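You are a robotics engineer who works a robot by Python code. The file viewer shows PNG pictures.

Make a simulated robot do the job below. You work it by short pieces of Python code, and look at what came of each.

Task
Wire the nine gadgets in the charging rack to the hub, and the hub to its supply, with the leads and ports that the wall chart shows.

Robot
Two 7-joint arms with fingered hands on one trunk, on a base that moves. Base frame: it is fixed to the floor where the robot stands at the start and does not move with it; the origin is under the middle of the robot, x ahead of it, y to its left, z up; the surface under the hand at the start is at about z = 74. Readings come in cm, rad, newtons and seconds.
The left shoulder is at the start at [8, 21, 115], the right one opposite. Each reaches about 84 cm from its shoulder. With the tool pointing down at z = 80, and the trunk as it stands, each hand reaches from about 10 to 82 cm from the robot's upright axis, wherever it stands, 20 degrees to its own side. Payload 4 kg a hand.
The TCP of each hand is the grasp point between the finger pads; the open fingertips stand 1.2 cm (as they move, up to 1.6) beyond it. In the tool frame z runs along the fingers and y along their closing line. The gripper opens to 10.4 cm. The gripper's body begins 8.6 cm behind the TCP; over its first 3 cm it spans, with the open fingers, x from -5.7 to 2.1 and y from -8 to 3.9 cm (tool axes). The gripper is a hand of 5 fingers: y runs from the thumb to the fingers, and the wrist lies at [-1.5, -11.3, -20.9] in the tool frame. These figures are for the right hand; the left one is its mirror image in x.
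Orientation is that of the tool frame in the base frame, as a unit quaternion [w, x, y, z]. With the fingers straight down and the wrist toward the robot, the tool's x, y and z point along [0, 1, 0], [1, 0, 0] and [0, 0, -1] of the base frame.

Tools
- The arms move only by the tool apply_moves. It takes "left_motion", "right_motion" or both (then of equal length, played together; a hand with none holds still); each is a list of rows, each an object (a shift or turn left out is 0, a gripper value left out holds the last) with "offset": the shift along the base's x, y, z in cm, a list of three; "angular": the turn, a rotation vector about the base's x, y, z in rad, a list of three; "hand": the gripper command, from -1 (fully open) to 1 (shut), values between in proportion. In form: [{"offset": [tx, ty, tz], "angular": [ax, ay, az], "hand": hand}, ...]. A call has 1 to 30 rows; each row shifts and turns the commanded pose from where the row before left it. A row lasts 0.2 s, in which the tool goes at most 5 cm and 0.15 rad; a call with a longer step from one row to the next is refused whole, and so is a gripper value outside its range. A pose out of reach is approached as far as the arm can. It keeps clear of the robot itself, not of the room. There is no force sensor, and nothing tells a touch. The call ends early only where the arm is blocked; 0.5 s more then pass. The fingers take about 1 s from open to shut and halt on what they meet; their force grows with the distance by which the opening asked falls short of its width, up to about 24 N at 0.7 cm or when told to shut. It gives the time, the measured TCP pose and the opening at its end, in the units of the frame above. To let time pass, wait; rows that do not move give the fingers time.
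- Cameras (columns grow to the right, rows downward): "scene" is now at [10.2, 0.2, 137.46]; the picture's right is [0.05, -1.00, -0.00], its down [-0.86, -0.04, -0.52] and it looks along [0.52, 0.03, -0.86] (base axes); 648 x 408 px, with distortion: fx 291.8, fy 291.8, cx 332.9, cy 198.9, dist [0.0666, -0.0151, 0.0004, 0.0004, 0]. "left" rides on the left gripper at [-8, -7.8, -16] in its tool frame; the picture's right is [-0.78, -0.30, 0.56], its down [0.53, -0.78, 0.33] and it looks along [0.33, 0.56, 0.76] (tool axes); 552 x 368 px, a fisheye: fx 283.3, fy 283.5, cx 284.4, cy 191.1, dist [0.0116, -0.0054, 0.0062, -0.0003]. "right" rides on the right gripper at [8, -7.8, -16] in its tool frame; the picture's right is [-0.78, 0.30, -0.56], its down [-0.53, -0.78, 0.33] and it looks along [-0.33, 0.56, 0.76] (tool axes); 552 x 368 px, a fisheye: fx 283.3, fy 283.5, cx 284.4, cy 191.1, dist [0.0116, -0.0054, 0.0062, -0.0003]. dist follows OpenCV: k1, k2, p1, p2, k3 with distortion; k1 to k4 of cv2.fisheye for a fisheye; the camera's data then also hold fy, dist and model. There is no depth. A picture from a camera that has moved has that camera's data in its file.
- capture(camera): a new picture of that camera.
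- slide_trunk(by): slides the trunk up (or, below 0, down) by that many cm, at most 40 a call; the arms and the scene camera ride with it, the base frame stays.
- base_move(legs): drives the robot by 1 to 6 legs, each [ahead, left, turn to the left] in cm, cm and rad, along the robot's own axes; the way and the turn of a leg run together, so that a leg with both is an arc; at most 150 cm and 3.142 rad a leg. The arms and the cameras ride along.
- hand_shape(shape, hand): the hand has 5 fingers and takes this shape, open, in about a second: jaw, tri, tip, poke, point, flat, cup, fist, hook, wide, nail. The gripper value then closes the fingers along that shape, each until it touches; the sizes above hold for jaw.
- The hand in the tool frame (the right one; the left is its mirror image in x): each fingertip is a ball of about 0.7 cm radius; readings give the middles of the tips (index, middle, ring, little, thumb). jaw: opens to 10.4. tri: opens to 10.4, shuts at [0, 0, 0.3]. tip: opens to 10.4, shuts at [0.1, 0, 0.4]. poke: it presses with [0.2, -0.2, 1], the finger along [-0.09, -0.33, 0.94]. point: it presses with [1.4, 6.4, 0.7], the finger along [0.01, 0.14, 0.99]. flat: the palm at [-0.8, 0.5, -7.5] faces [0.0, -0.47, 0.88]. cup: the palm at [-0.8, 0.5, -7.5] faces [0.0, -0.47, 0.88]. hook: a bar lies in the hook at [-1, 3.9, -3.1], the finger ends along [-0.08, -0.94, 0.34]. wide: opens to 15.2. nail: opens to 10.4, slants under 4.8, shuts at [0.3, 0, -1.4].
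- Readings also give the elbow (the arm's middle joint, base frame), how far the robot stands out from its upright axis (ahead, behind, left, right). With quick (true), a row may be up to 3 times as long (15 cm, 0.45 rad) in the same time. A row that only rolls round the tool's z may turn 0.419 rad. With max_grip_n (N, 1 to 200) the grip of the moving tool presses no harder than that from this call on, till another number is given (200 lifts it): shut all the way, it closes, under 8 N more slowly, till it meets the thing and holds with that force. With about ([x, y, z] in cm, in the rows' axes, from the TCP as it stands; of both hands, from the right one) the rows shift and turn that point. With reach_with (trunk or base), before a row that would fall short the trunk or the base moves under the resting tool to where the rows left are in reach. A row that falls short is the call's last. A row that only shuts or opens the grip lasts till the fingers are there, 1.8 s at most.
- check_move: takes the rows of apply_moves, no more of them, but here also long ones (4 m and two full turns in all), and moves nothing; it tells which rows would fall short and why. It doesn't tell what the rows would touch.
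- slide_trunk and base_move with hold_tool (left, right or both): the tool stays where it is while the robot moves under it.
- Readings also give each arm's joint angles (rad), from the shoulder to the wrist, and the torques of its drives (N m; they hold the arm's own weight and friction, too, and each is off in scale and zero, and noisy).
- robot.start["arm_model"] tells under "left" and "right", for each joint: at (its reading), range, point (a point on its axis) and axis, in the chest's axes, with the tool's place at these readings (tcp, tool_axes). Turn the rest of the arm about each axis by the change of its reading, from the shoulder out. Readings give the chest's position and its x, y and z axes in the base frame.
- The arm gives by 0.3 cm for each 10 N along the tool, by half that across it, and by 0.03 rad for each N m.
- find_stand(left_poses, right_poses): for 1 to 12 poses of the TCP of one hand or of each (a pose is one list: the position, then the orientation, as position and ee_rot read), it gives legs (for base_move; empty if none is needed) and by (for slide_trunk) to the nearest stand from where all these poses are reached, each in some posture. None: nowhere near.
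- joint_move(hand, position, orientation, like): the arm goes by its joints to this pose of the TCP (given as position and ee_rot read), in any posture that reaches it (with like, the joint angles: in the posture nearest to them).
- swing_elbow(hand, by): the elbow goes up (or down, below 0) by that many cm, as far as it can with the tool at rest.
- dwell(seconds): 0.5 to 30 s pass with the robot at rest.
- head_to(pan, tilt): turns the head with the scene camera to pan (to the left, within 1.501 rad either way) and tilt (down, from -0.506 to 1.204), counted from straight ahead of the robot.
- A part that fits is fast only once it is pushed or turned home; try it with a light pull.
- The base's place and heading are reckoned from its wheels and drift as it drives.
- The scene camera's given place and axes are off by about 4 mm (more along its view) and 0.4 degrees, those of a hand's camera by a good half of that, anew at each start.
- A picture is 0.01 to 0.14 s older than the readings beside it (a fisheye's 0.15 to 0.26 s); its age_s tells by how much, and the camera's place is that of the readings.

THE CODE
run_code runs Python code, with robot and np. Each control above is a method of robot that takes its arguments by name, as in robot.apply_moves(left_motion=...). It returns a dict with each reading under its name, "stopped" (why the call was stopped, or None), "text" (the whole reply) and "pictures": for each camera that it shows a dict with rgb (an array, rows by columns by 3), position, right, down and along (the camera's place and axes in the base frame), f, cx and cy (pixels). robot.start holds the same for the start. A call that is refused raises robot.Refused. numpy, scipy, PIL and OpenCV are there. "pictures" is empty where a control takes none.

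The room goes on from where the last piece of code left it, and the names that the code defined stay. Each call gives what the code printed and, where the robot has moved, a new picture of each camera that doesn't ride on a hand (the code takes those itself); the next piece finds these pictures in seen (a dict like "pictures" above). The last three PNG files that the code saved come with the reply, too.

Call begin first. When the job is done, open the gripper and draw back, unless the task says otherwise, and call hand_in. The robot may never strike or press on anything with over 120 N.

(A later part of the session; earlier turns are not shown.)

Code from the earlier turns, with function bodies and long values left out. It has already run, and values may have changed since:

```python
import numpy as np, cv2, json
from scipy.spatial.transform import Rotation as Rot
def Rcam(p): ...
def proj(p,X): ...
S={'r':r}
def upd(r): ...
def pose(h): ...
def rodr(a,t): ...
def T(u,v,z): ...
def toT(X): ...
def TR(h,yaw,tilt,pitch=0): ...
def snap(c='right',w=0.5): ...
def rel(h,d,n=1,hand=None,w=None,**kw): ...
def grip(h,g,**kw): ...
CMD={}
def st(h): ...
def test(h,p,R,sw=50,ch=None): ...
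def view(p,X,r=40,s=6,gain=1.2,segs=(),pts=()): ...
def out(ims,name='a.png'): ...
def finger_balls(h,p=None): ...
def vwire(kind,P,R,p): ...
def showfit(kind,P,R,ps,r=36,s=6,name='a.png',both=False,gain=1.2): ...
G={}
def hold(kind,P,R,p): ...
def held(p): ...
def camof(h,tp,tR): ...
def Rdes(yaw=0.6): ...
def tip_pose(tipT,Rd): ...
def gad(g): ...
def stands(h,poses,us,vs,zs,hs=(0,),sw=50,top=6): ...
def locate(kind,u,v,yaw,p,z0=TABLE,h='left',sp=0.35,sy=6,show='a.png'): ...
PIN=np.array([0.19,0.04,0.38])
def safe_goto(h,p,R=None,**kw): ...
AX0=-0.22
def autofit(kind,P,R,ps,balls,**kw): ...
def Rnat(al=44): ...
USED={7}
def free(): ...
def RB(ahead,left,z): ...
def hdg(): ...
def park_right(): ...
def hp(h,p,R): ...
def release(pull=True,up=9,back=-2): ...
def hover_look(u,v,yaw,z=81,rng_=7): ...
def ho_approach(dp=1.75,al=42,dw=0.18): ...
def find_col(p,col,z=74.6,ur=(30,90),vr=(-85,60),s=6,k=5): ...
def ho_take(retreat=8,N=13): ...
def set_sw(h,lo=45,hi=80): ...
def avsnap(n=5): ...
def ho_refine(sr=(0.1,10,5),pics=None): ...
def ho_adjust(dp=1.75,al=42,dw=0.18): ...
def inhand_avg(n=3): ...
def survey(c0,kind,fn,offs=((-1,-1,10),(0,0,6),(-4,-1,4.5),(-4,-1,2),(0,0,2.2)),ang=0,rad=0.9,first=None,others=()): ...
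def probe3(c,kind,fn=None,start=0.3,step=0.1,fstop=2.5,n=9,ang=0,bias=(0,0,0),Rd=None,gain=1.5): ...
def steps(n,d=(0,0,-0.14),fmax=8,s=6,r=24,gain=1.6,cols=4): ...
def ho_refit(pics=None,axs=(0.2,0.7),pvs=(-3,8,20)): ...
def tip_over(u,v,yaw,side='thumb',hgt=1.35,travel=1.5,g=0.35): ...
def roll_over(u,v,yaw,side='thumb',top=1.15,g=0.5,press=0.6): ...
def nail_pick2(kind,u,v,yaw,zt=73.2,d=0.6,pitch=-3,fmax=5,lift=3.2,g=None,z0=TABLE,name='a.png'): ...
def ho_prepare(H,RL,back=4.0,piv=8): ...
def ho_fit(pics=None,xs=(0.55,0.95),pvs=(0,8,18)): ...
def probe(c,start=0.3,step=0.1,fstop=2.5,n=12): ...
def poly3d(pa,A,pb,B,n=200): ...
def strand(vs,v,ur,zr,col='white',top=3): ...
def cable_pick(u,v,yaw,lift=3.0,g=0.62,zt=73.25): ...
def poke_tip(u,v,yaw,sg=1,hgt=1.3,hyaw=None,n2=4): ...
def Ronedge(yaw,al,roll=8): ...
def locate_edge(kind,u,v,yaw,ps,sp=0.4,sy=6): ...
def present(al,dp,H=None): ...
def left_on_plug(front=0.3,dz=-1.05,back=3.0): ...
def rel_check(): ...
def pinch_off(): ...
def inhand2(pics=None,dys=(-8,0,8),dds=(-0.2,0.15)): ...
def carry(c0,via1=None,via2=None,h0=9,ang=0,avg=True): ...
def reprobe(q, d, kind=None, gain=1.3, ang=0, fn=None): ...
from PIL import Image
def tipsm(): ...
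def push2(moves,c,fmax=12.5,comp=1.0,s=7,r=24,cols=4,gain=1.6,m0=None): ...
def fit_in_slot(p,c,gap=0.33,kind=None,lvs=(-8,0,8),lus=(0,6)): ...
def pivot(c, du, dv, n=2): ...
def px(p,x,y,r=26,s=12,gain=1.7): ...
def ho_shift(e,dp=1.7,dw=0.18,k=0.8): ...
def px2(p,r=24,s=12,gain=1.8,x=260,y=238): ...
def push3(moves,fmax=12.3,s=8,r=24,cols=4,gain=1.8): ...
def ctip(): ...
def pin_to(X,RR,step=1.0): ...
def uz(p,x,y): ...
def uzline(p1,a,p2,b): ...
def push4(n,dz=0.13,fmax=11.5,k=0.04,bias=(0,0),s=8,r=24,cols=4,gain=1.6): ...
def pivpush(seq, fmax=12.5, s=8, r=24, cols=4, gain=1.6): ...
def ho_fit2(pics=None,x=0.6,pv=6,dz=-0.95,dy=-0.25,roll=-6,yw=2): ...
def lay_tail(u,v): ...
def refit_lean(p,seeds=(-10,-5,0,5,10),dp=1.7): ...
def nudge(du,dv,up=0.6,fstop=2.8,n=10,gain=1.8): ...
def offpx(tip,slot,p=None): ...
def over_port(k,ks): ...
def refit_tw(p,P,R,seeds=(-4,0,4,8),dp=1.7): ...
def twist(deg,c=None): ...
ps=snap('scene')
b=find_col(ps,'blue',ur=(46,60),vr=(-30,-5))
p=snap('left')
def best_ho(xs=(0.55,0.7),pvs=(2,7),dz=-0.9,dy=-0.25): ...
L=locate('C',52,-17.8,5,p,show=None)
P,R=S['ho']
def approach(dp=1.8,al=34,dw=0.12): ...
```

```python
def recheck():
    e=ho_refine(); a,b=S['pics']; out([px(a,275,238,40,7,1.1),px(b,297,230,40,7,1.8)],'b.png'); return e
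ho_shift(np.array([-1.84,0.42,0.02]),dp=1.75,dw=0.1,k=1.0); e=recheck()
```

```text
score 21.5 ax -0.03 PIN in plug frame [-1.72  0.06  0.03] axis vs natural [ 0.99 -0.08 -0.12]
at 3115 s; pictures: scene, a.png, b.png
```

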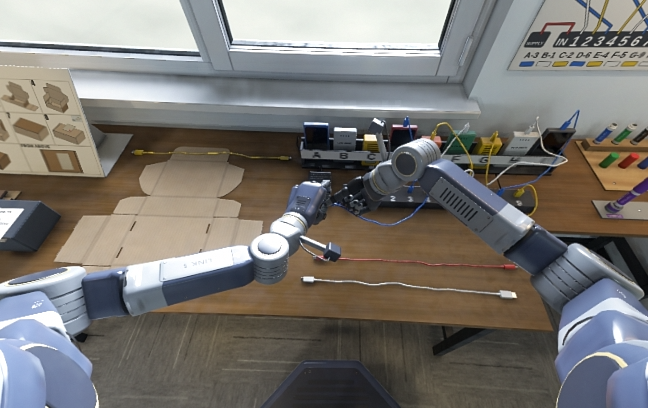

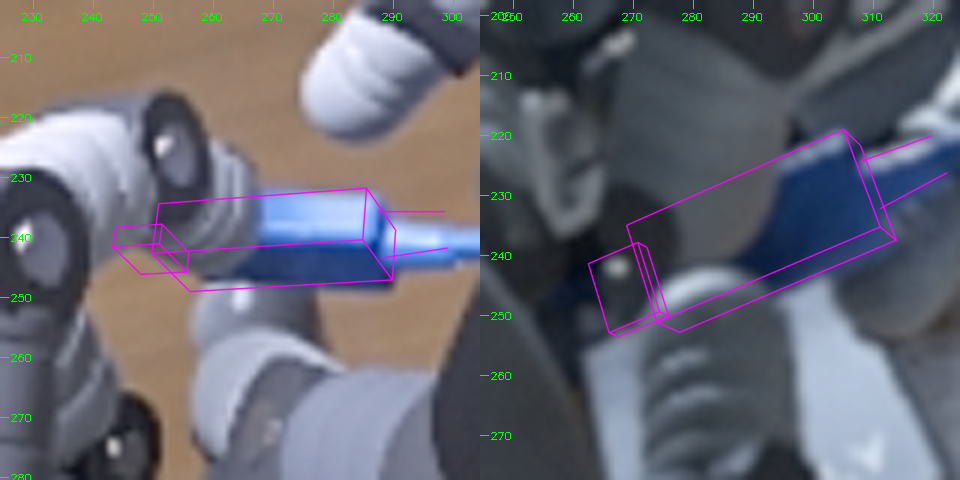

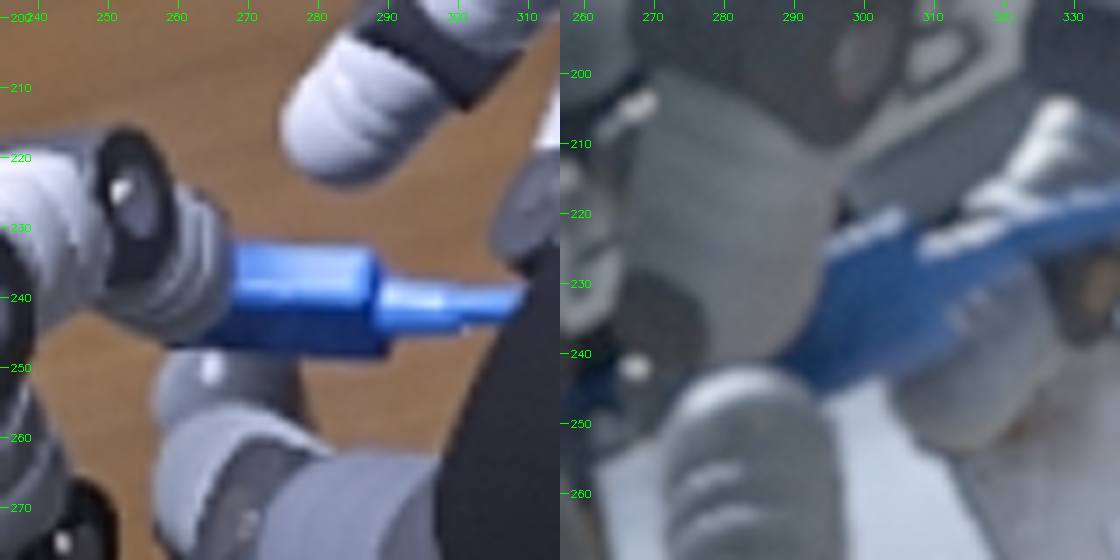

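```python
ho_take(N=9); inhand2(); cA=gad('A'); print(cA)
stands('right',[tip_pose(cA+[0,0,-1],Rdes(0)),tip_pose(cA+[-4,0,8],Rdes(0))],(9,13,16),(0,6,12,18),(123,128),top=8)
```

```text
right grip 0.02 [0.45, 0.5, 0.53] [0.09, -1.07, 0.34]
open 0.02 score 31.5 ax -0.23 pinch [-0.02  0.02  0.44] rot vs natural [-0.43  5.17  5.46]
open 0.02 score 34.6 ax -0.10 pinch [-0.1  -0.06  0.44] rot vs natural [-6.73 14.01  3.64]
PIN in plug frame [-1.67  0.23  0.19]
[ 79.5  -13.53  89.64]
(0.65, 9, 18, 128, 0, array([ 0.32,  0.89, -1.09,  0.8 , -0.41, -1.1 ,  0.93]), 50)
(0.57, 9, 18, 123, 0, array([ 0.37,  0.93, -1.09,  0.94, -0.33, -1.19,  0.82]), 50)
(0.56, 13, 18, 128, 0, array([ 0.47,  0.81, -1.21,  1.04, -0.41, -1.2 ,  0.92]), 50)
(0.55, 9, 12, 128, 0, array([ 0.16,  0.91, -1.07,  0.75, -0.41, -1.18,  0.98]), 50)
(0.51, 16, 18, 128, 0, array([ 0.58,  0.76, -1.3 ,  1.19, -0.42, -1.26,  0.91]), 50)
(0.48, 13, 18, 123, 0, array([ 0.5 ,  0.87, -1.2 ,  1.16, -0.33, -1.29,  0.82]), 51)
(0.47, 9, 6, 128, 0, array([-0.02,  0.95, -1.02,  0.63, -0.4 , -1.24,  1.04]), 50)
(0.47, 9, 12, 123, 0, array([ 0.22,  0.95, -1.07,  0.89, -0.34, -1.28,  0.88]), 50)
at 3126 s; pictures: scene, a.png
```

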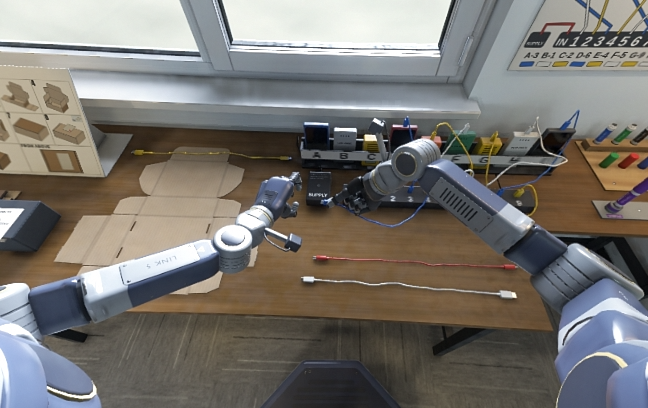

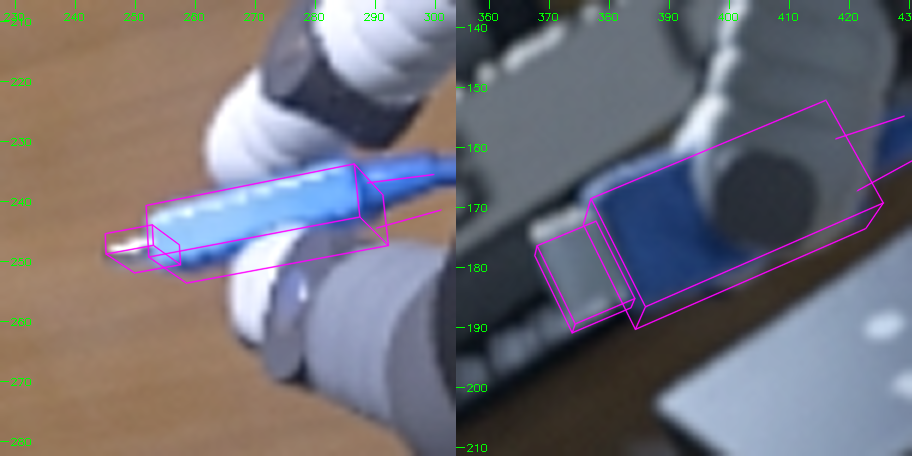

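```python
ims=[]
for N_ in (7,5):
    o=grip('right',1.0,max_grip_n=N_); p=snap('right'); print(N_,o,S['r']['right_fingertips'][0],S['r']['right_fingertips'][4]); ims.append(px(p,272,238,32,8,1.1))
out(ims)
```

```text
7 0.02 [0.23, 0.23, 0.36] [-0.48, -1.37, 0.3]
5 0.02 [0.18, 0.31, 0.38] [-0.49, -1.13, 0.42]
at 3131 s; pictures: scene, a.png
```

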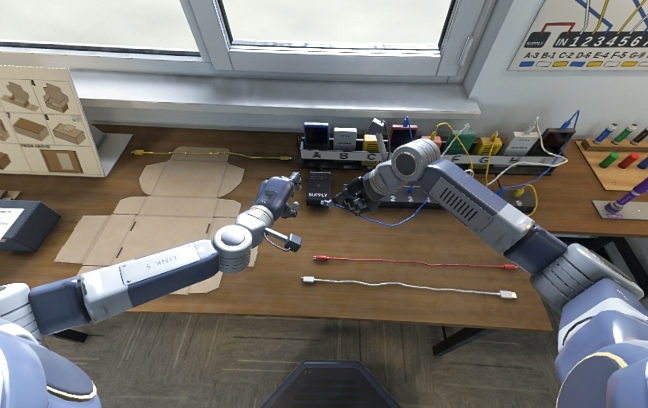

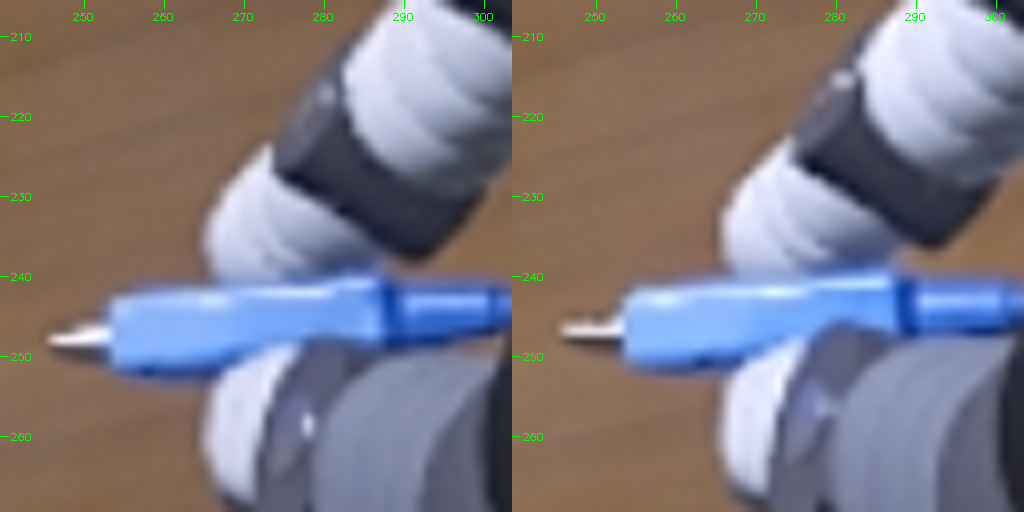

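```python
pl_=snap('left'); pr_=snap('right',0); P0,R0=held(pr_); res=[]
c=camof('right',np.zeros(3),np.eye(3)); tR=Rcam(pr_)@Rcam(c).T; tp=pr_['position']-tR@c['position']; Rn=Rnat(S['al']); balls=finger_balls('right')
for ro in (-25,-15):
  for dy in (4,10):
    R=tR@Rn@rodr(np.array([1.,0,0]),np.radians(ro))@rodr(np.array([0,1.,0]),np.radians(dy)); P=tp+tR@tipsm()+1.65*R[:,0]-0.2*R[:,1]
    P,R=autofit('C',P,R,[pr_,pl_],balls,sp=(0.15,0.15,0.12),sr=(4,3,4),pivot=(-1.65,0,0),quiet=True,sax=0.1,N=400); res.append((S['score'],P,R,S['ax'])); print(round(S['score'],1),np.degrees(Rot.from_matrix((tR@Rn).T@R).as_rotvec()))
res.sort(key=lambda t:-t[0]); _,P,R,S['ax']=res[0]; hold('C',P,R,pr_); showfit('C',P,R,[pr_,pl_],r=36,s=8,gain=1.2); print('a',toT(R[:,0]),'w',toT(R[:,1]),'n',toT(R[:,2])); print((tp+tR@tipsm()-P)@R)
```

```text
31.6 [-24.46   4.29   0.95]
32.0 [-25.09   4.91   0.93]
33.1 [-18.43   4.75   5.06]
32.9 [-15.76   6.94   4.56]
a [0.24 0.97 0.03] w [ 0.5  -0.14  0.85] n [ 0.83 -0.19 -0.52]
[-1.72  0.23 -0.16]
at 3132 s; pictures: scene, a.png
```

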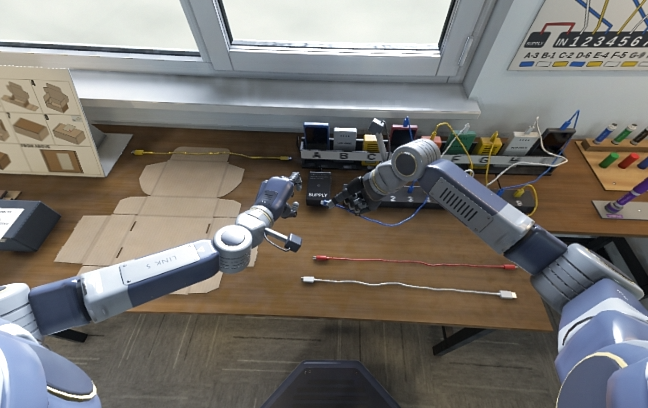

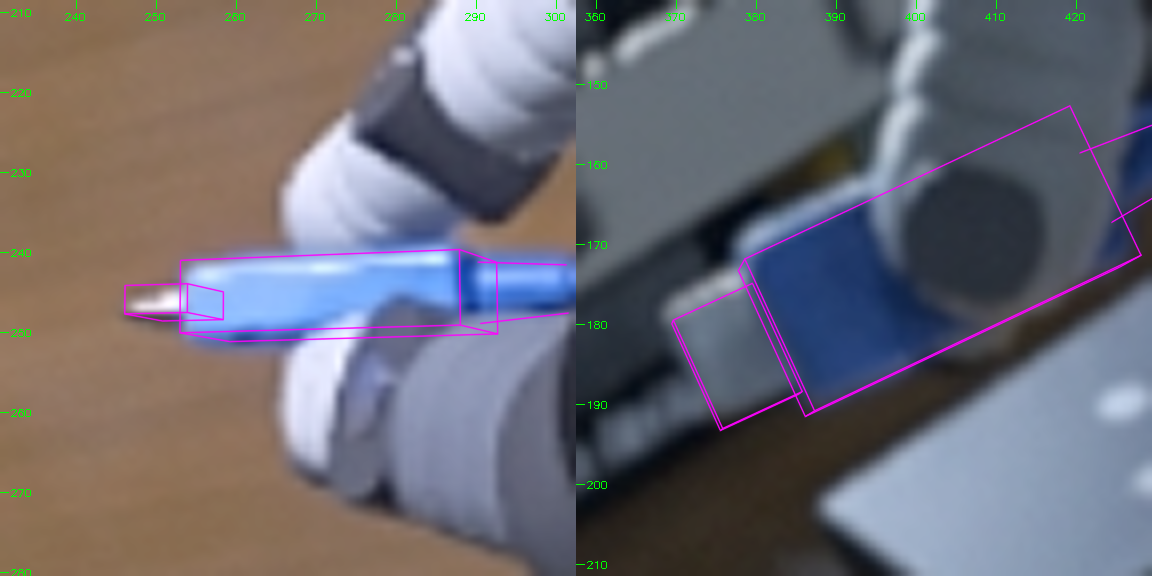

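```python
hold('C',P+0.1*R[:,1],R,pr_)
cc=camof('right',*CMD['right']); Pc,Rc=held(cc); dR=rodr(Rc[:,0],np.radians(12)); p0,R0=CMD['right']
safe_goto('right',Pc+dR@(p0-Pc),dR@R0,step=1,astep=0.05); st('right')
left_on_plug(front=0.45,dz=-0.95); e=rel_check()
```

```text
right tcp [ 52.3  -18.62  88.68] q [ 0.56  0.92 -1.32  1.27  1.4  -1.28  1.66] elb [ 29.47 -53.63 104.64] sw 56 open 0.02
score 35.3 in left tool [-0.77 -0.34 -1.07] rot [-7.64  6.13  2.03] ax -0.17
at 3137 s; pictures: scene, a.png
```

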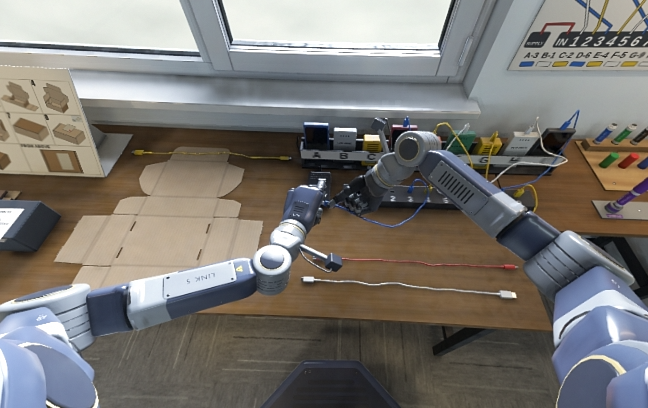

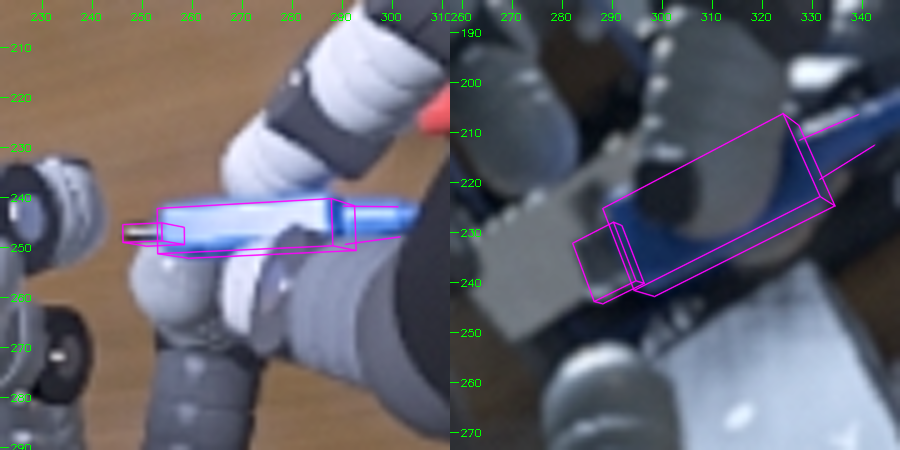

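```python
d=CMD['left'][1]@(e-np.array([0.45,-0.27,-0.95])); rel('left',toT(d),3); e=rel_check(); Image.open('a.png').save('b.png')
if abs(e[1]+0.27)<0.2 and abs(e[2]+0.95)<0.2:
    print('left',grip('left',1.0,max_grip_n=5)); upd(robot.dwell(seconds=0.5)); grip('right',0.47,max_grip_n=200); upd(robot.dwell(seconds=0.5)); print(S['r']['left_opening'])
    a,b=snap('right'),snap('left',0); out([px(a,275,238,40,7,1.1),px(b,297,230,40,7,1.8)])
```

```text
score 16.2 in left tool [ 0.48  0.   -0.95] rot [-7.37  4.95  1.3 ] ax -0.17
at 3139 s; pictures: scene, a.png, b.png
```

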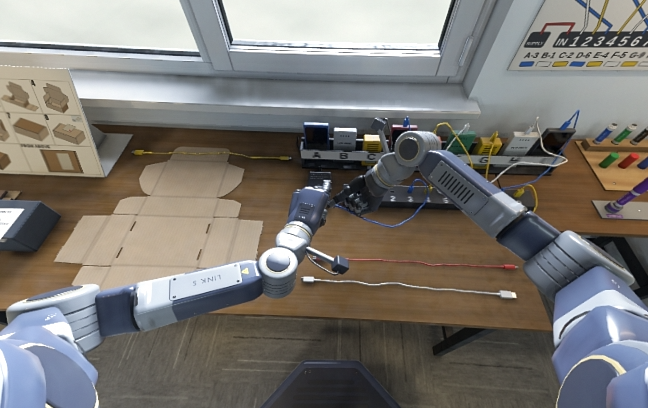

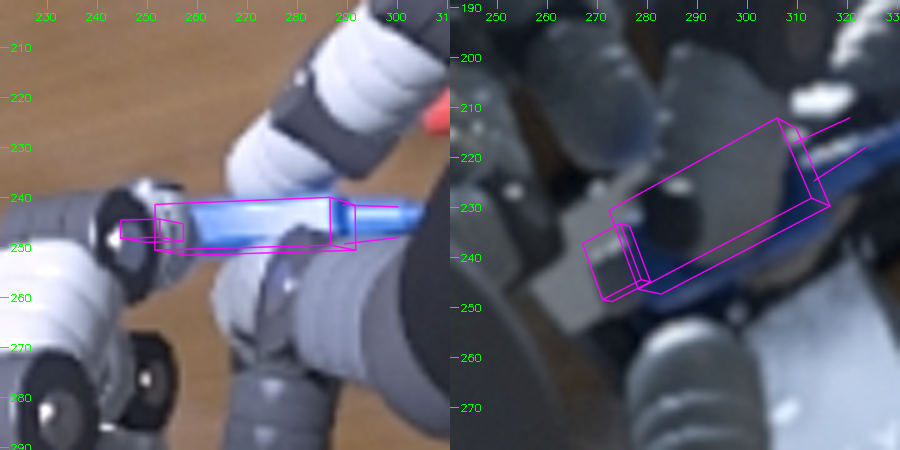

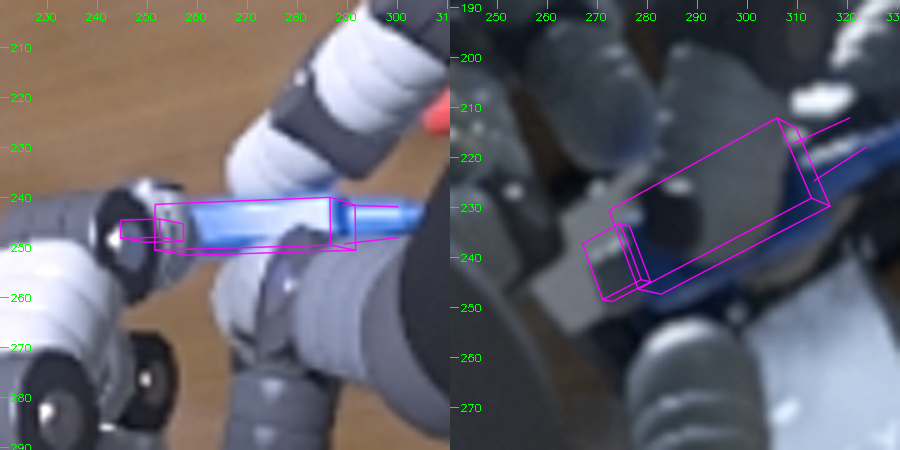

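```python
print('left',grip('left',1.0,max_grip_n=5)); upd(robot.dwell(seconds=0.7)); print(S['r']['left_opening']); a,b=snap('right'),snap('left',0); r1=[px(a,275,238,40,6,1.1),px(b,297,230,40,6,1.8)]
if 0.5<S['r']['left_opening']<1.2:
    grip('right',0.47,max_grip_n=200); upd(robot.dwell(seconds=0.5)); print(S['r']['left_opening'])
a,b=snap('right'),snap('left',0); out([r1,[px(a,275,238,40,6,1.1),px(b,297,230,40,6,1.8)]])
```

```text
left 0.75
0.71
0.64
at 3145 s; pictures: scene, a.png
```

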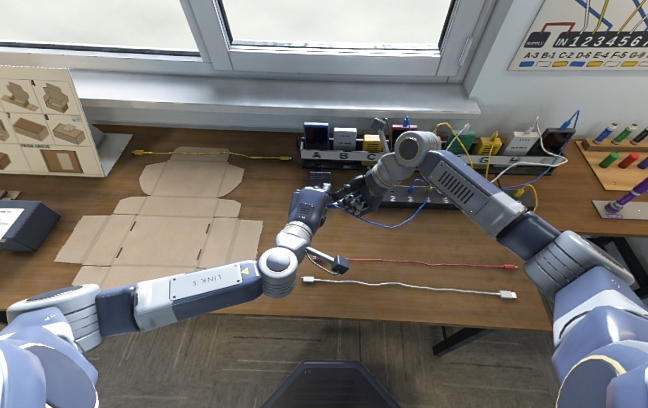

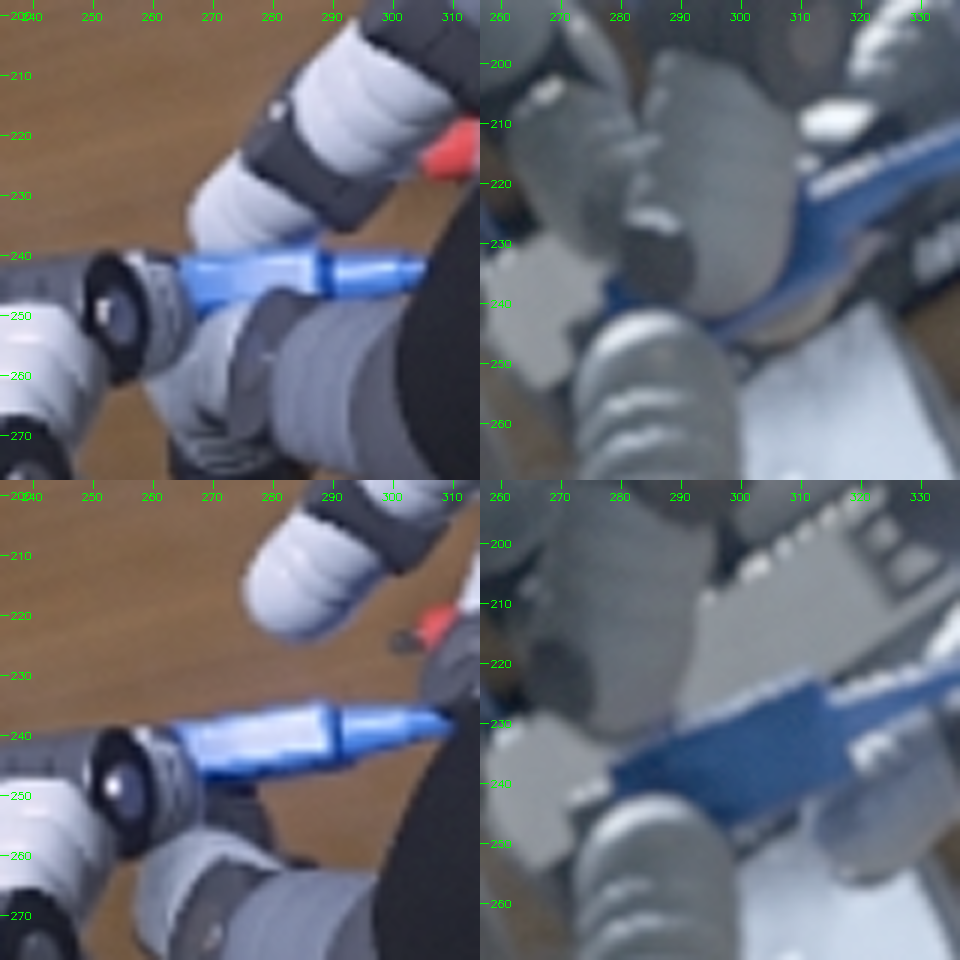

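```python
safe_goto('right',CMD['right'][0]-3.5*CMD['right'][1][:,2],step=1.5)
ho_prepare(CMD['left'][0].copy(),TR('left',hdg()-18,-12,-37)); best_ho(xs=(0.15,0.35),pvs=(8,14,20),dz=-1.0,dy=-0.3)
```

```text
left tcp [ 52.77 -17.2   88.13] q [ 0.92  0.76 -2.08  1.75 -0.73 -0.77  1.8 ] elb [ 22.56  20.71 101.87] sw 61 open 0.63
right tcp [ 54.05 -21.34  90.67] q [ 0.55  1.01 -1.29  1.25  1.38 -1.33  1.38] elb [ 31.03 -54.61 106.56] sw 59 open 2.46
score 15.5 in left tool [ 0.22 -0.01 -1.11] rot [-6.19 17.69  0.7 ] ax -0.37 open 0.65
a [0.13 0.99 0.04]
right {'lit': [53, -28, 87], 'litk': [54, -32, 89], 'idxk': [60, -27, 91], 'thb': [56, -25, 97], 'wrist': [53, -37, 108], 'cam': [61, -29, 108]}
score 13.0 in left tool [ 0.13 -0.21 -1.06] rot [-5.96  7.84  0.54] ax -0.31
score 14.1 in left tool [ 0.1  -0.17 -1.  ] rot [-6.36 12.94  2.86] ax -0.28
score 15.0 in left tool [ 0.14 -0.37 -0.95] rot [-6.08 19.12  1.29] ax -0.26
score 11.5 in left tool [ 0.23 -0.22 -1.07] rot [-5.94  8.   -0.14] ax -0.38
score 13.3 in left tool [ 0.45 -0.34 -0.94] rot [-5.85 13.17  3.42] ax -0.15
score 15.0 in left tool [ 0.21 -0.34 -0.94] rot [-5.58 18.59  1.96] ax -0.31
at 3153 s; pictures: scene, a.png
```

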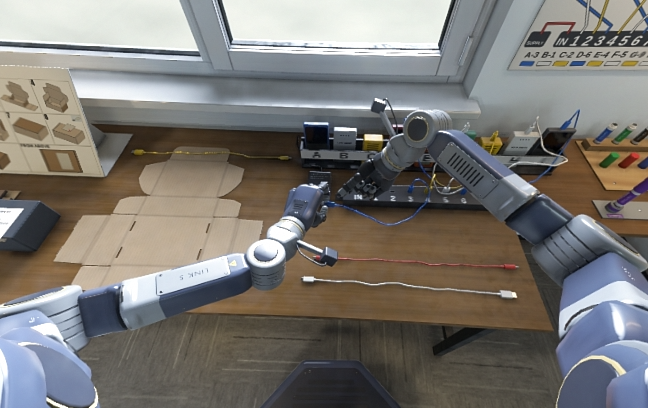

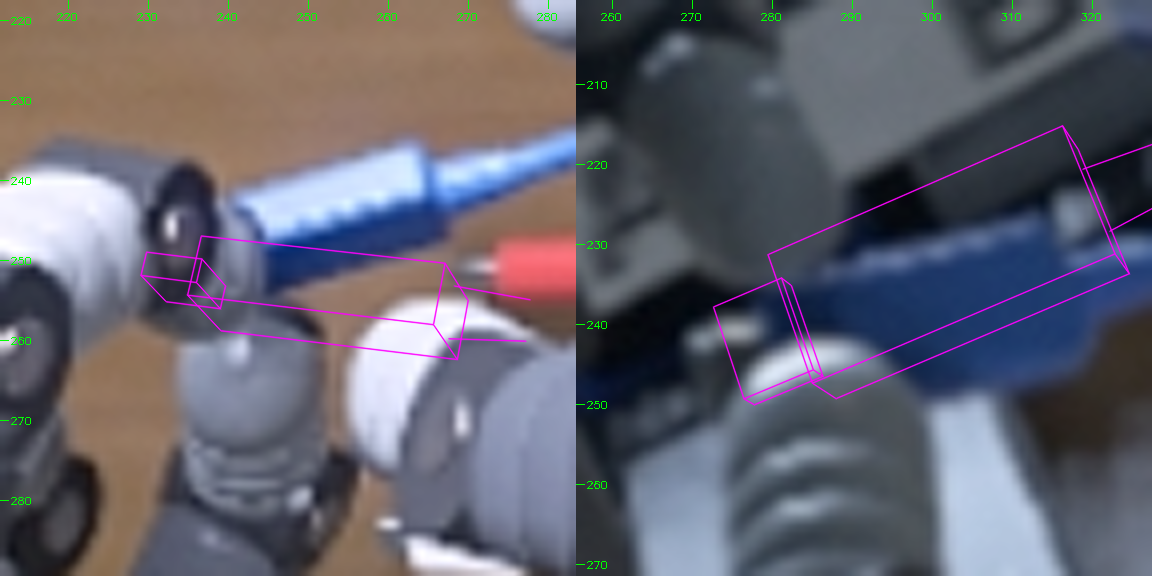

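```python
res=[]
for pv in (34,42,50):
  for dpn in (0.5,0.8):
    res.append(ho_fit2(S['pics'],x=-0.25+dpn*np.cos(np.radians(pv)),dz=-0.8-dpn*np.sin(np.radians(pv)),pv=pv,dy=-0.25))
res.sort(key=lambda t:-t[0]); _,P,R,S['ax']=res[0]; S['ho']=(P,R); showfit('C',P,R,list(S['pics']),r=36,s=8,gain=1.2); print('a',toT(R[:,0]),'w',toT(R[:,1]))
```

```text
score 21.5 in left tool [ 0.14 -0.33 -1.03] rot [-7.1  34.82  0.94] ax -0.34
score 19.3 in left tool [ 0.19 -0.48 -1.1 ] rot [-5.3  37.54  2.28] ax -0.33
score 23.8 in left tool [ 0.07 -0.49 -1.13] rot [-5.37 40.94  1.89] ax -0.31
score 22.0 in left tool [ 0.11 -0.48 -1.15] rot [-6.19 41.07  2.26] ax -0.32
score 24.8 in left tool [ 0.22 -0.27 -1.01] rot [-5.49 48.61  2.06] ax -0.33
score 23.5 in left tool [ 0.27 -0.27 -1.06] rot [-5.66 48.63  2.52] ax -0.19
a [-0.2   0.87  0.45] w [ 0.74 -0.17  0.65]
at 3153 s; pictures: a.png
```

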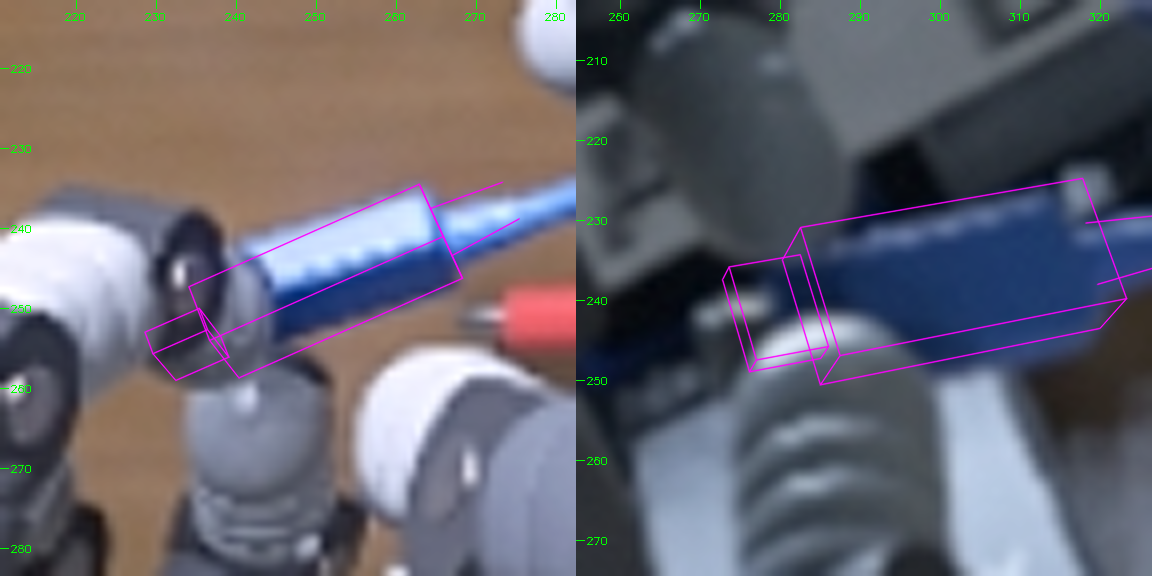

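```python
r_=ho_fit2(S['pics'],x=0.25,dz=-1.15,pv=41,dy=-0.42); _,P,R,S['ax']=r_; showfit('C',P,R,list(S['pics']),r=36,s=8,gain=1.2); print('a',toT(R[:,0]),'w',toT(R[:,1]))
for al in (42,34):
    RR=R@Rnat(al).T; t=P-1.75*R[:,0]-RR@PIN; hp('right',t,RR); print(test('right',t,RR))
```

```text
score 25.9 in left tool [ 0.1  -0.53 -1.13] rot [-5.38 40.58  1.38] ax -0.32
a [-0.12  0.93  0.35] w [ 0.74 -0.15  0.66]
right {'lit': [54, -25, 83], 'litk': [56, -28, 84], 'idxk': [60, -23, 87], 'thb': [56, -24, 93], 'wrist': [56, -39, 100], 'cam': [62, -30, 104]}
(True, array([ 0.5 ,  0.84, -1.16,  0.97,  1.68, -1.29,  0.72]), 0.72, 50)
right {'lit': [53, -24, 82], 'litk': [55, -28, 83], 'idxk': [60, -24, 87], 'thb': [55, -25, 93], 'wrist': [55, -40, 98], 'cam': [61, -32, 102]}
(True, array([ 0.56,  0.79, -1.2 ,  0.99,  1.78, -1.22,  0.73]), 0.79, 50)
at 3153 s; pictures: a.png
```

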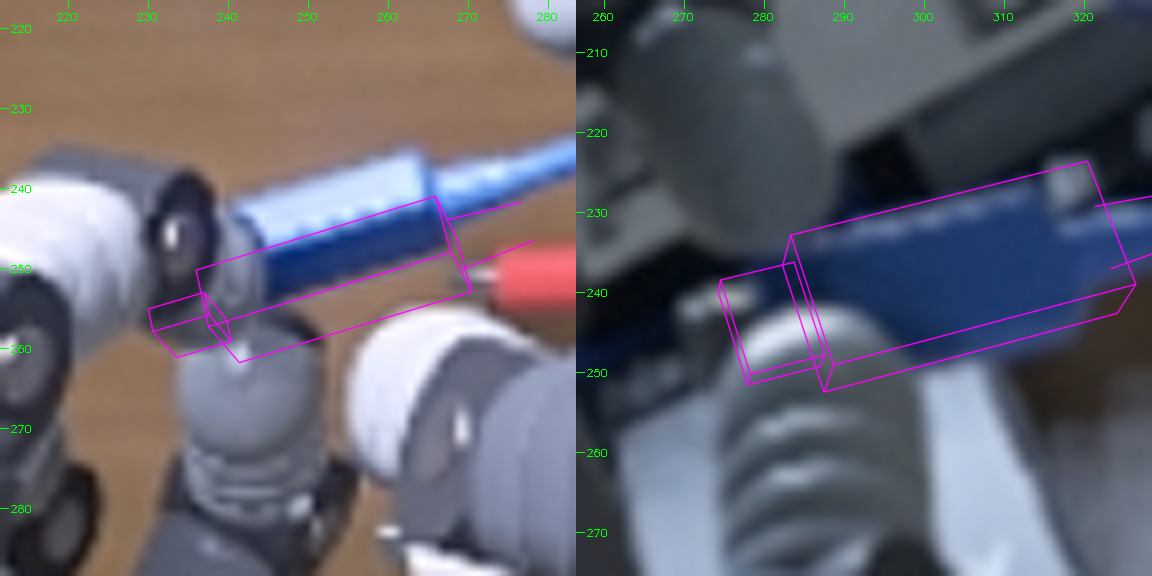

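```python
import inspect
res=[]
for x,dy,dz in [(0.35,-0.2,-1.4),(0.35,-0.1,-1.3),(0.5,-0.25,-1.45),(0.2,-0.2,-1.5)]:
    r=ho_fit2(S['pics'],x=x,dy=dy,dz=dz,pv=41); res.append(r)
b=max(res,key=lambda r:r[0]); S['ho']=(b[1],b[2]); S['ax']=b[3]
showfit(G['kind'],b[1],b[2],list(S['pics']),r=40,s=7,both=True)
```

```text
score 17.6 in left tool [ 0.21 -0.32 -1.28] rot [-4.88 39.17  2.17] ax -0.12
score 19.5 in left tool [ 0.34 -0.07 -1.02] rot [-5.29 42.8   2.34] ax -0.18
score 18.2 in left tool [ 0.39 -0.4  -1.34] rot [-5.18 39.93  4.11] ax -0.25
score 19.8 in left tool [ 0.02 -0.32 -1.23] rot [-5.44 40.59  1.56] ax -0.32
at 3153 s; pictures: a.png
```

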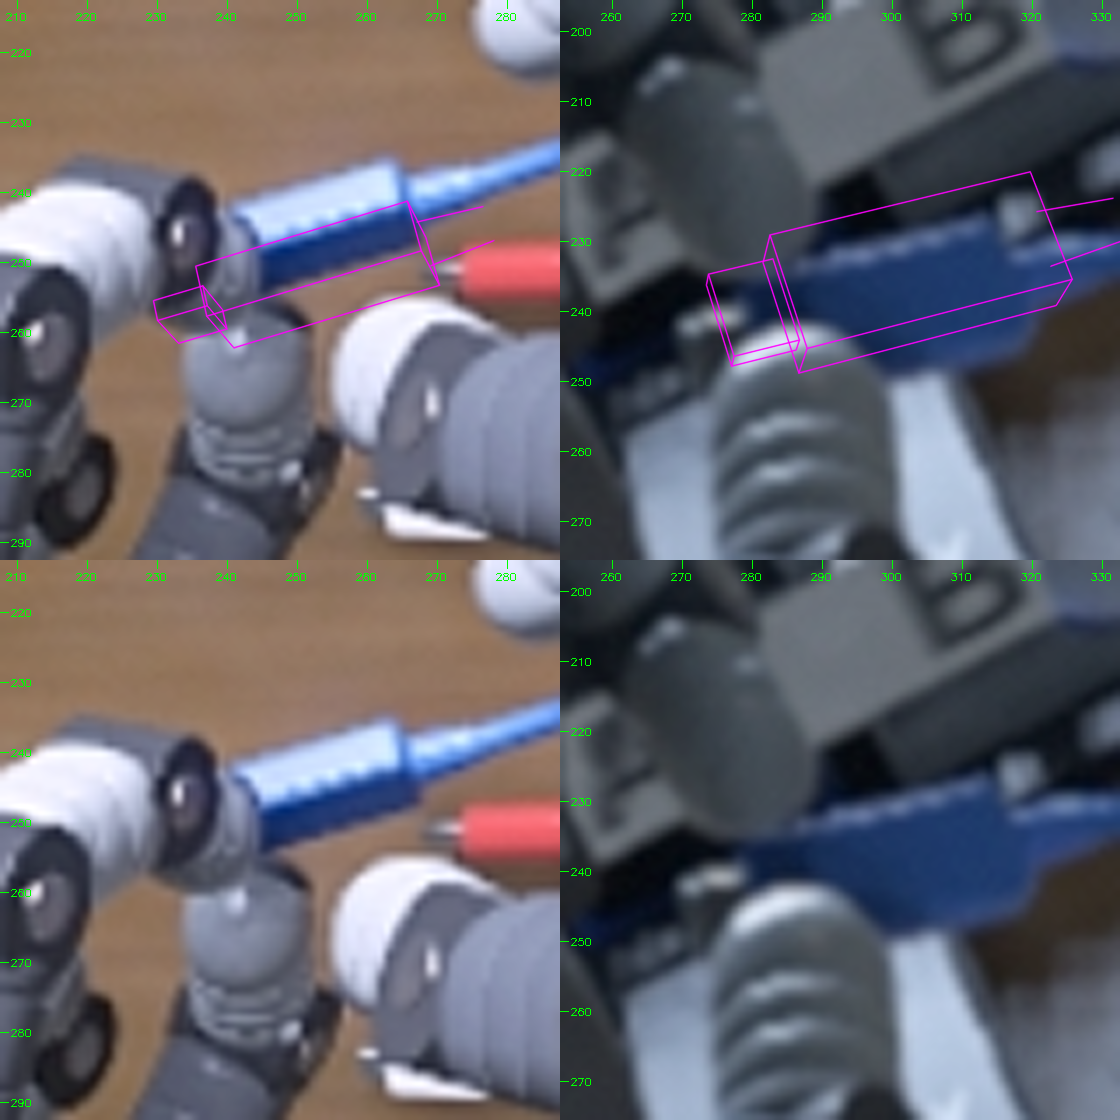

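```python
pr_,pl_=S['pics']
from scipy.optimize import least_squares
P0,R0=S['ho']
pr_,pl_=S['pics']
P0,R0=S['ho']
def f(x):
    R=R0@Rot.from_rotvec(x[3:6]).as_matrix(); P=P0+x[:3]
    Pl=P+(AX0+x[6])*R[:,0]
    rear=P-2.2*R[:,0]
    r=[]
    r+=list(proj(pr_,P-BL*R[:,0])[0]-[265.7,241.3])
    r+=list(proj(pl_,Pl-BL*R[:,0])[0]-[318.8,235])
    # direction
    for p,PP,d in ((pr_,P,np.array([-23,7.0])),(pl_,Pl,np.array([-29,7.0]))):
        a=proj(p,PP)[0]-proj(p,PP-BL*R[:,0])[0]; a/=np.linalg.norm(a); d=d/np.linalg.norm(d); r.append(30*(a[0]*d[1]-a[1]*d[0]))
    r+=list(x[3:6]*3); r.append(x[6]*5)
    return r
E=vwire('C',np.zeros(3),np.eye(3),dict(position=np.array([0,10.,10.])))
print(np.unique(np.round(E.reshape(-1,3)[:,0],2)))
```

```text
[-3.4  -2.6   0.    0.62]
at 3153 s; pictures: none, as the robot has not moved
```

```python
BL=2.6
s=least_squares(f,np.zeros(7)); x=s.x; print(x,s.fun)
R=R0@Rot.from_rotvec(x[3:6]).as_matrix(); P=P0+x[:3]; S['ax']=AX0+x[6]
c=camof('left',np.zeros(3),np.eye(3)); RLm=Rcam(pl_)@Rcam(c).T; pL=pl_['position']-RLm@c['position']
print('in left tool',(P-pL)@RLm,'rot',np.degrees(Rot.from_matrix(RLm.T@R).as_rotvec()))
balls=finger_balls('left')+finger_balls('right')
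P2,R2=autofit('C',P,R,[pr_,pl_],balls,sp=(0.06,0.04,0.04),sr=(4,1.5,1.5),pivot=(-1.8,0,0),N=400,quiet=True,sax=0.08,rounds=((0.8,1.0),(0.8,0.5)))
print(S['score'],'in left tool',(P2-pL)@RLm,'rot',np.degrees(Rot.from_matrix(RLm.T@R2).as_rotvec()),S['ax'])
showfit('C',P2,R2,[pr_,pl_],r=40,s=7)
print(S['r']['left_fingertips'], S['r']['left_opening'])
```

```text
[ 0.32  0.31 -0.44 -0.    0.    0.01 -0.05] [ 0.11  0.   -0.09  0.01 -0.    0.   -0.    0.01  0.04 -0.25]
in left tool [ 0.46 -0.32 -0.79] rot [-5.19 40.78  2.25]
28.379533466698298 in left tool [ 0.48 -0.32 -0.81] rot [-4.79 40.84  1.66] -0.18070921880137447
[[-0.36, 0.94, -1.28], [0.87, -0.25, -5.72], [2.47, -0.48, -6.45], [3.77, -0.65, -6.93], [-0.23, -1.27, -1.47]] 0.65
at 3153 s; pictures: a.png
```

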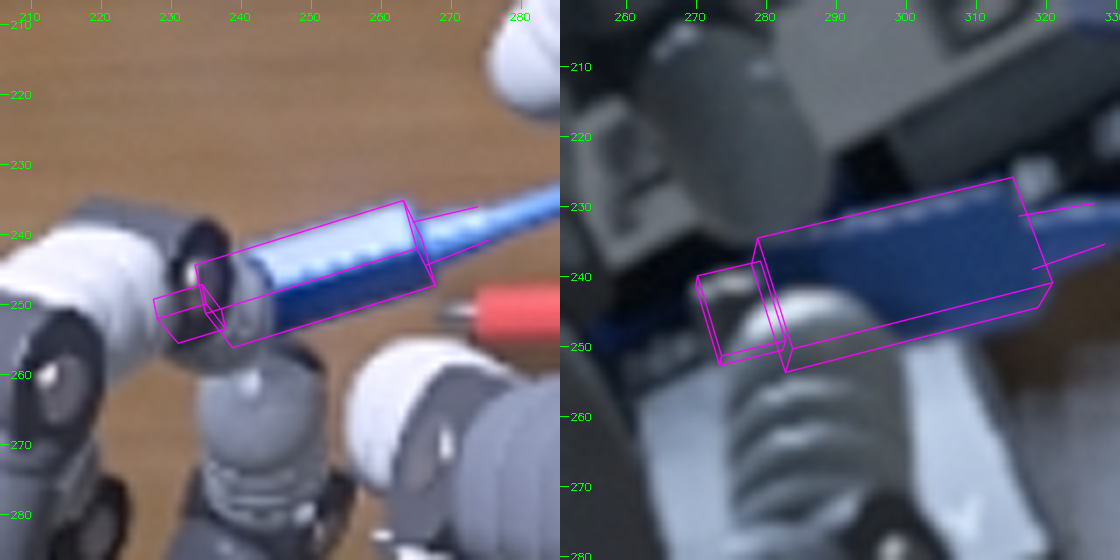

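```python
S['ho']=(P2,R2)
e=approach(dp=1.8,al=36,dw=0.12); print(e, S['r']['left_opening'], S['r']['right_opening'])
```

```text
left opening 0.65
score 20.1 ax -0.22 PIN in plug frame [-1.66  0.31 -0.17] axis vs natural [ 0.99 -0.1   0.  ]
[-1.66  0.31 -0.17] 0.66 2.46
at 3158 s; pictures: scene, a.png, b.png
```

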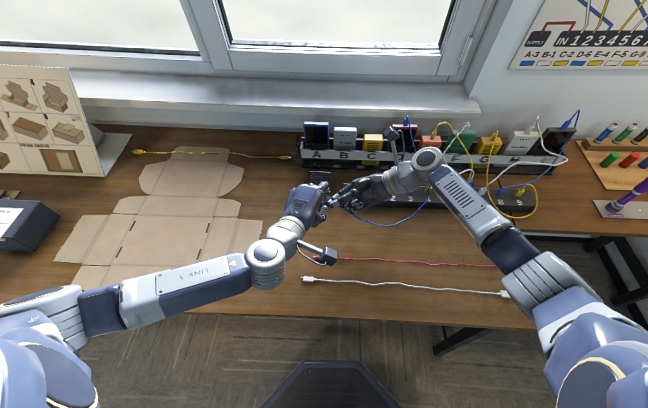

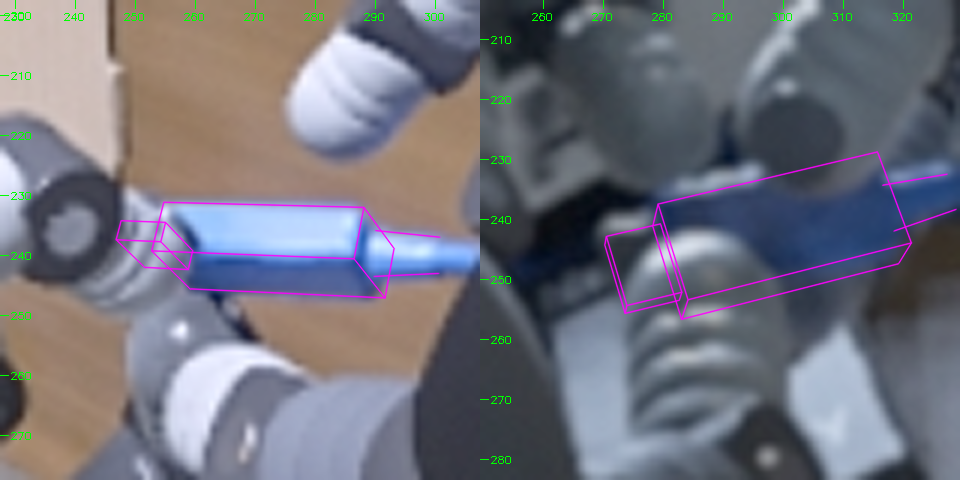

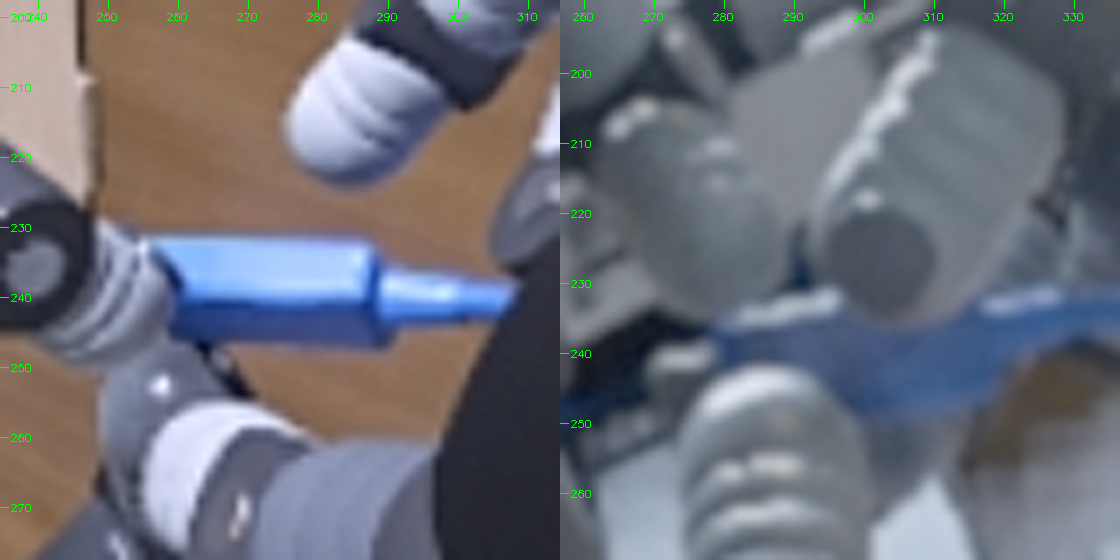

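```python
print(PIN)
pr_,pl_=S['pics']; P1,R1=S['ho']
# refit starting from previous good fit
balls=finger_balls('left')+finger_balls('right')
P3,R3=autofit('C',P2,R2,[pl_],balls,sp=(0.06,0.06,0.01),sr=(1,3,3),pivot=(-0.5,0,0),N=400,quiet=True,sax=0.01,rounds=((0.8,1.0),(0.8,0.5)))
print(S['r']['right_fingertips'])
bs=finger_balls('right'); print(bs[:3])
c=camof('right',*CMD['right'])
X=P1-0.9*R1[:,0]
tp,tR=pose('right')
ft=np.array(S['r']['right_fingertips'])@tR.T+tp
print('thumb in plug frame',(ft[4]-P2)@R2,'index',(ft[0]-P2)@R2)
print('thumb px',proj(pl_,ft[4]),'index px',proj(pl_,ft[0]), 'r px',0.7*283/np.linalg.norm(ft[4]-pl_['position']))
a=view(pl_,X,36,8,1.9,segs=[(vwire('C',P2+AX0*R2[:,0],R2,pl_),(255,0,255))],pts=[(ft[[0,4]],(0,255,0))])
b=view(pl_,X,36,8,1.9)
out([a,b])
```

```text
[0.19 0.04 0.38]
[[0.06, 2.15, 0.44], [-0.8, -0.36, -4.7], [-2.5, -0.63, -5.62], [-3.57, -0.85, -6.09], [0.06, -2.01, 0.38]]
[(array([55.5 , -9.44, 86.45]), np.float64(0.794)), (array([55.91, -9.68, 86.3 ]), np.float64(0.809)), (array([56.31, -9.92, 86.15]), np.float64(0.8240000000000001))]
thumb in plug frame [-1.51  0.26 -2.04] index [-1.85 -0.2   2.08]
thumb px [[303.49 223.06]] index px [[300.34 251.53]] r px 11.383675544017903
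at 3158 s; pictures: a.png
```

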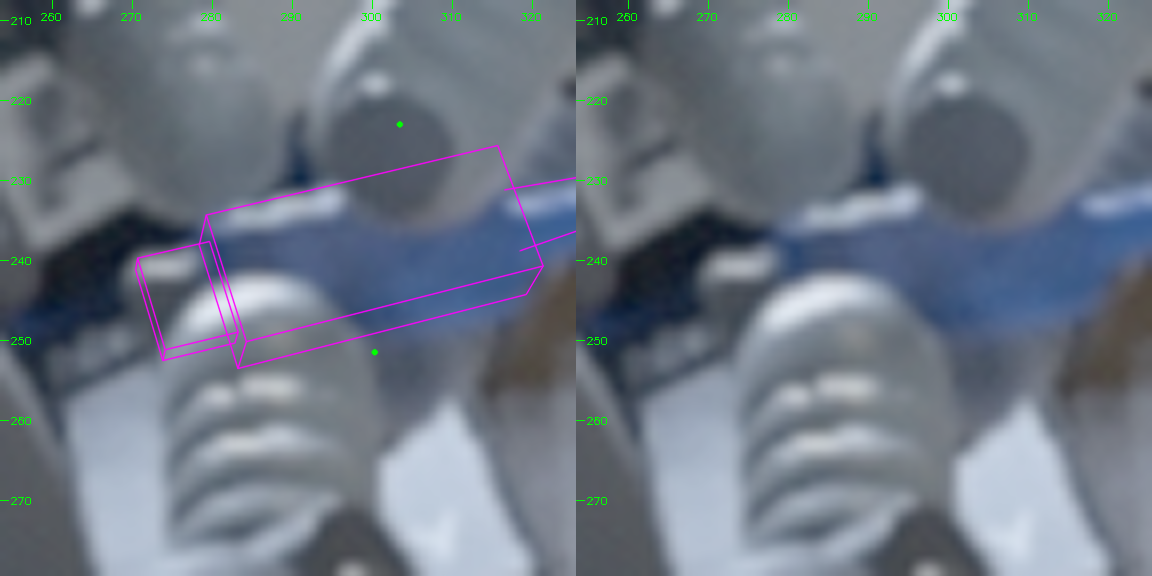

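```python
S['ho']=(P2,R2); S['dp']=1.7
print('right grip',grip('right',1.0,max_grip_n=8),S['r']['right_fingertips'][0],S['r']['right_fingertips'][4])
a,b=snap('right'),snap('left',0); out([px(a,275,238,40,7,1.1),px(b,297,230,40,7,1.8)],'b.png')
```

```text
right grip 0.0 [0.09, 0.78, 0.55] [0.03, -0.88, 0.25]
at 3160 s; pictures: scene, b.png
```

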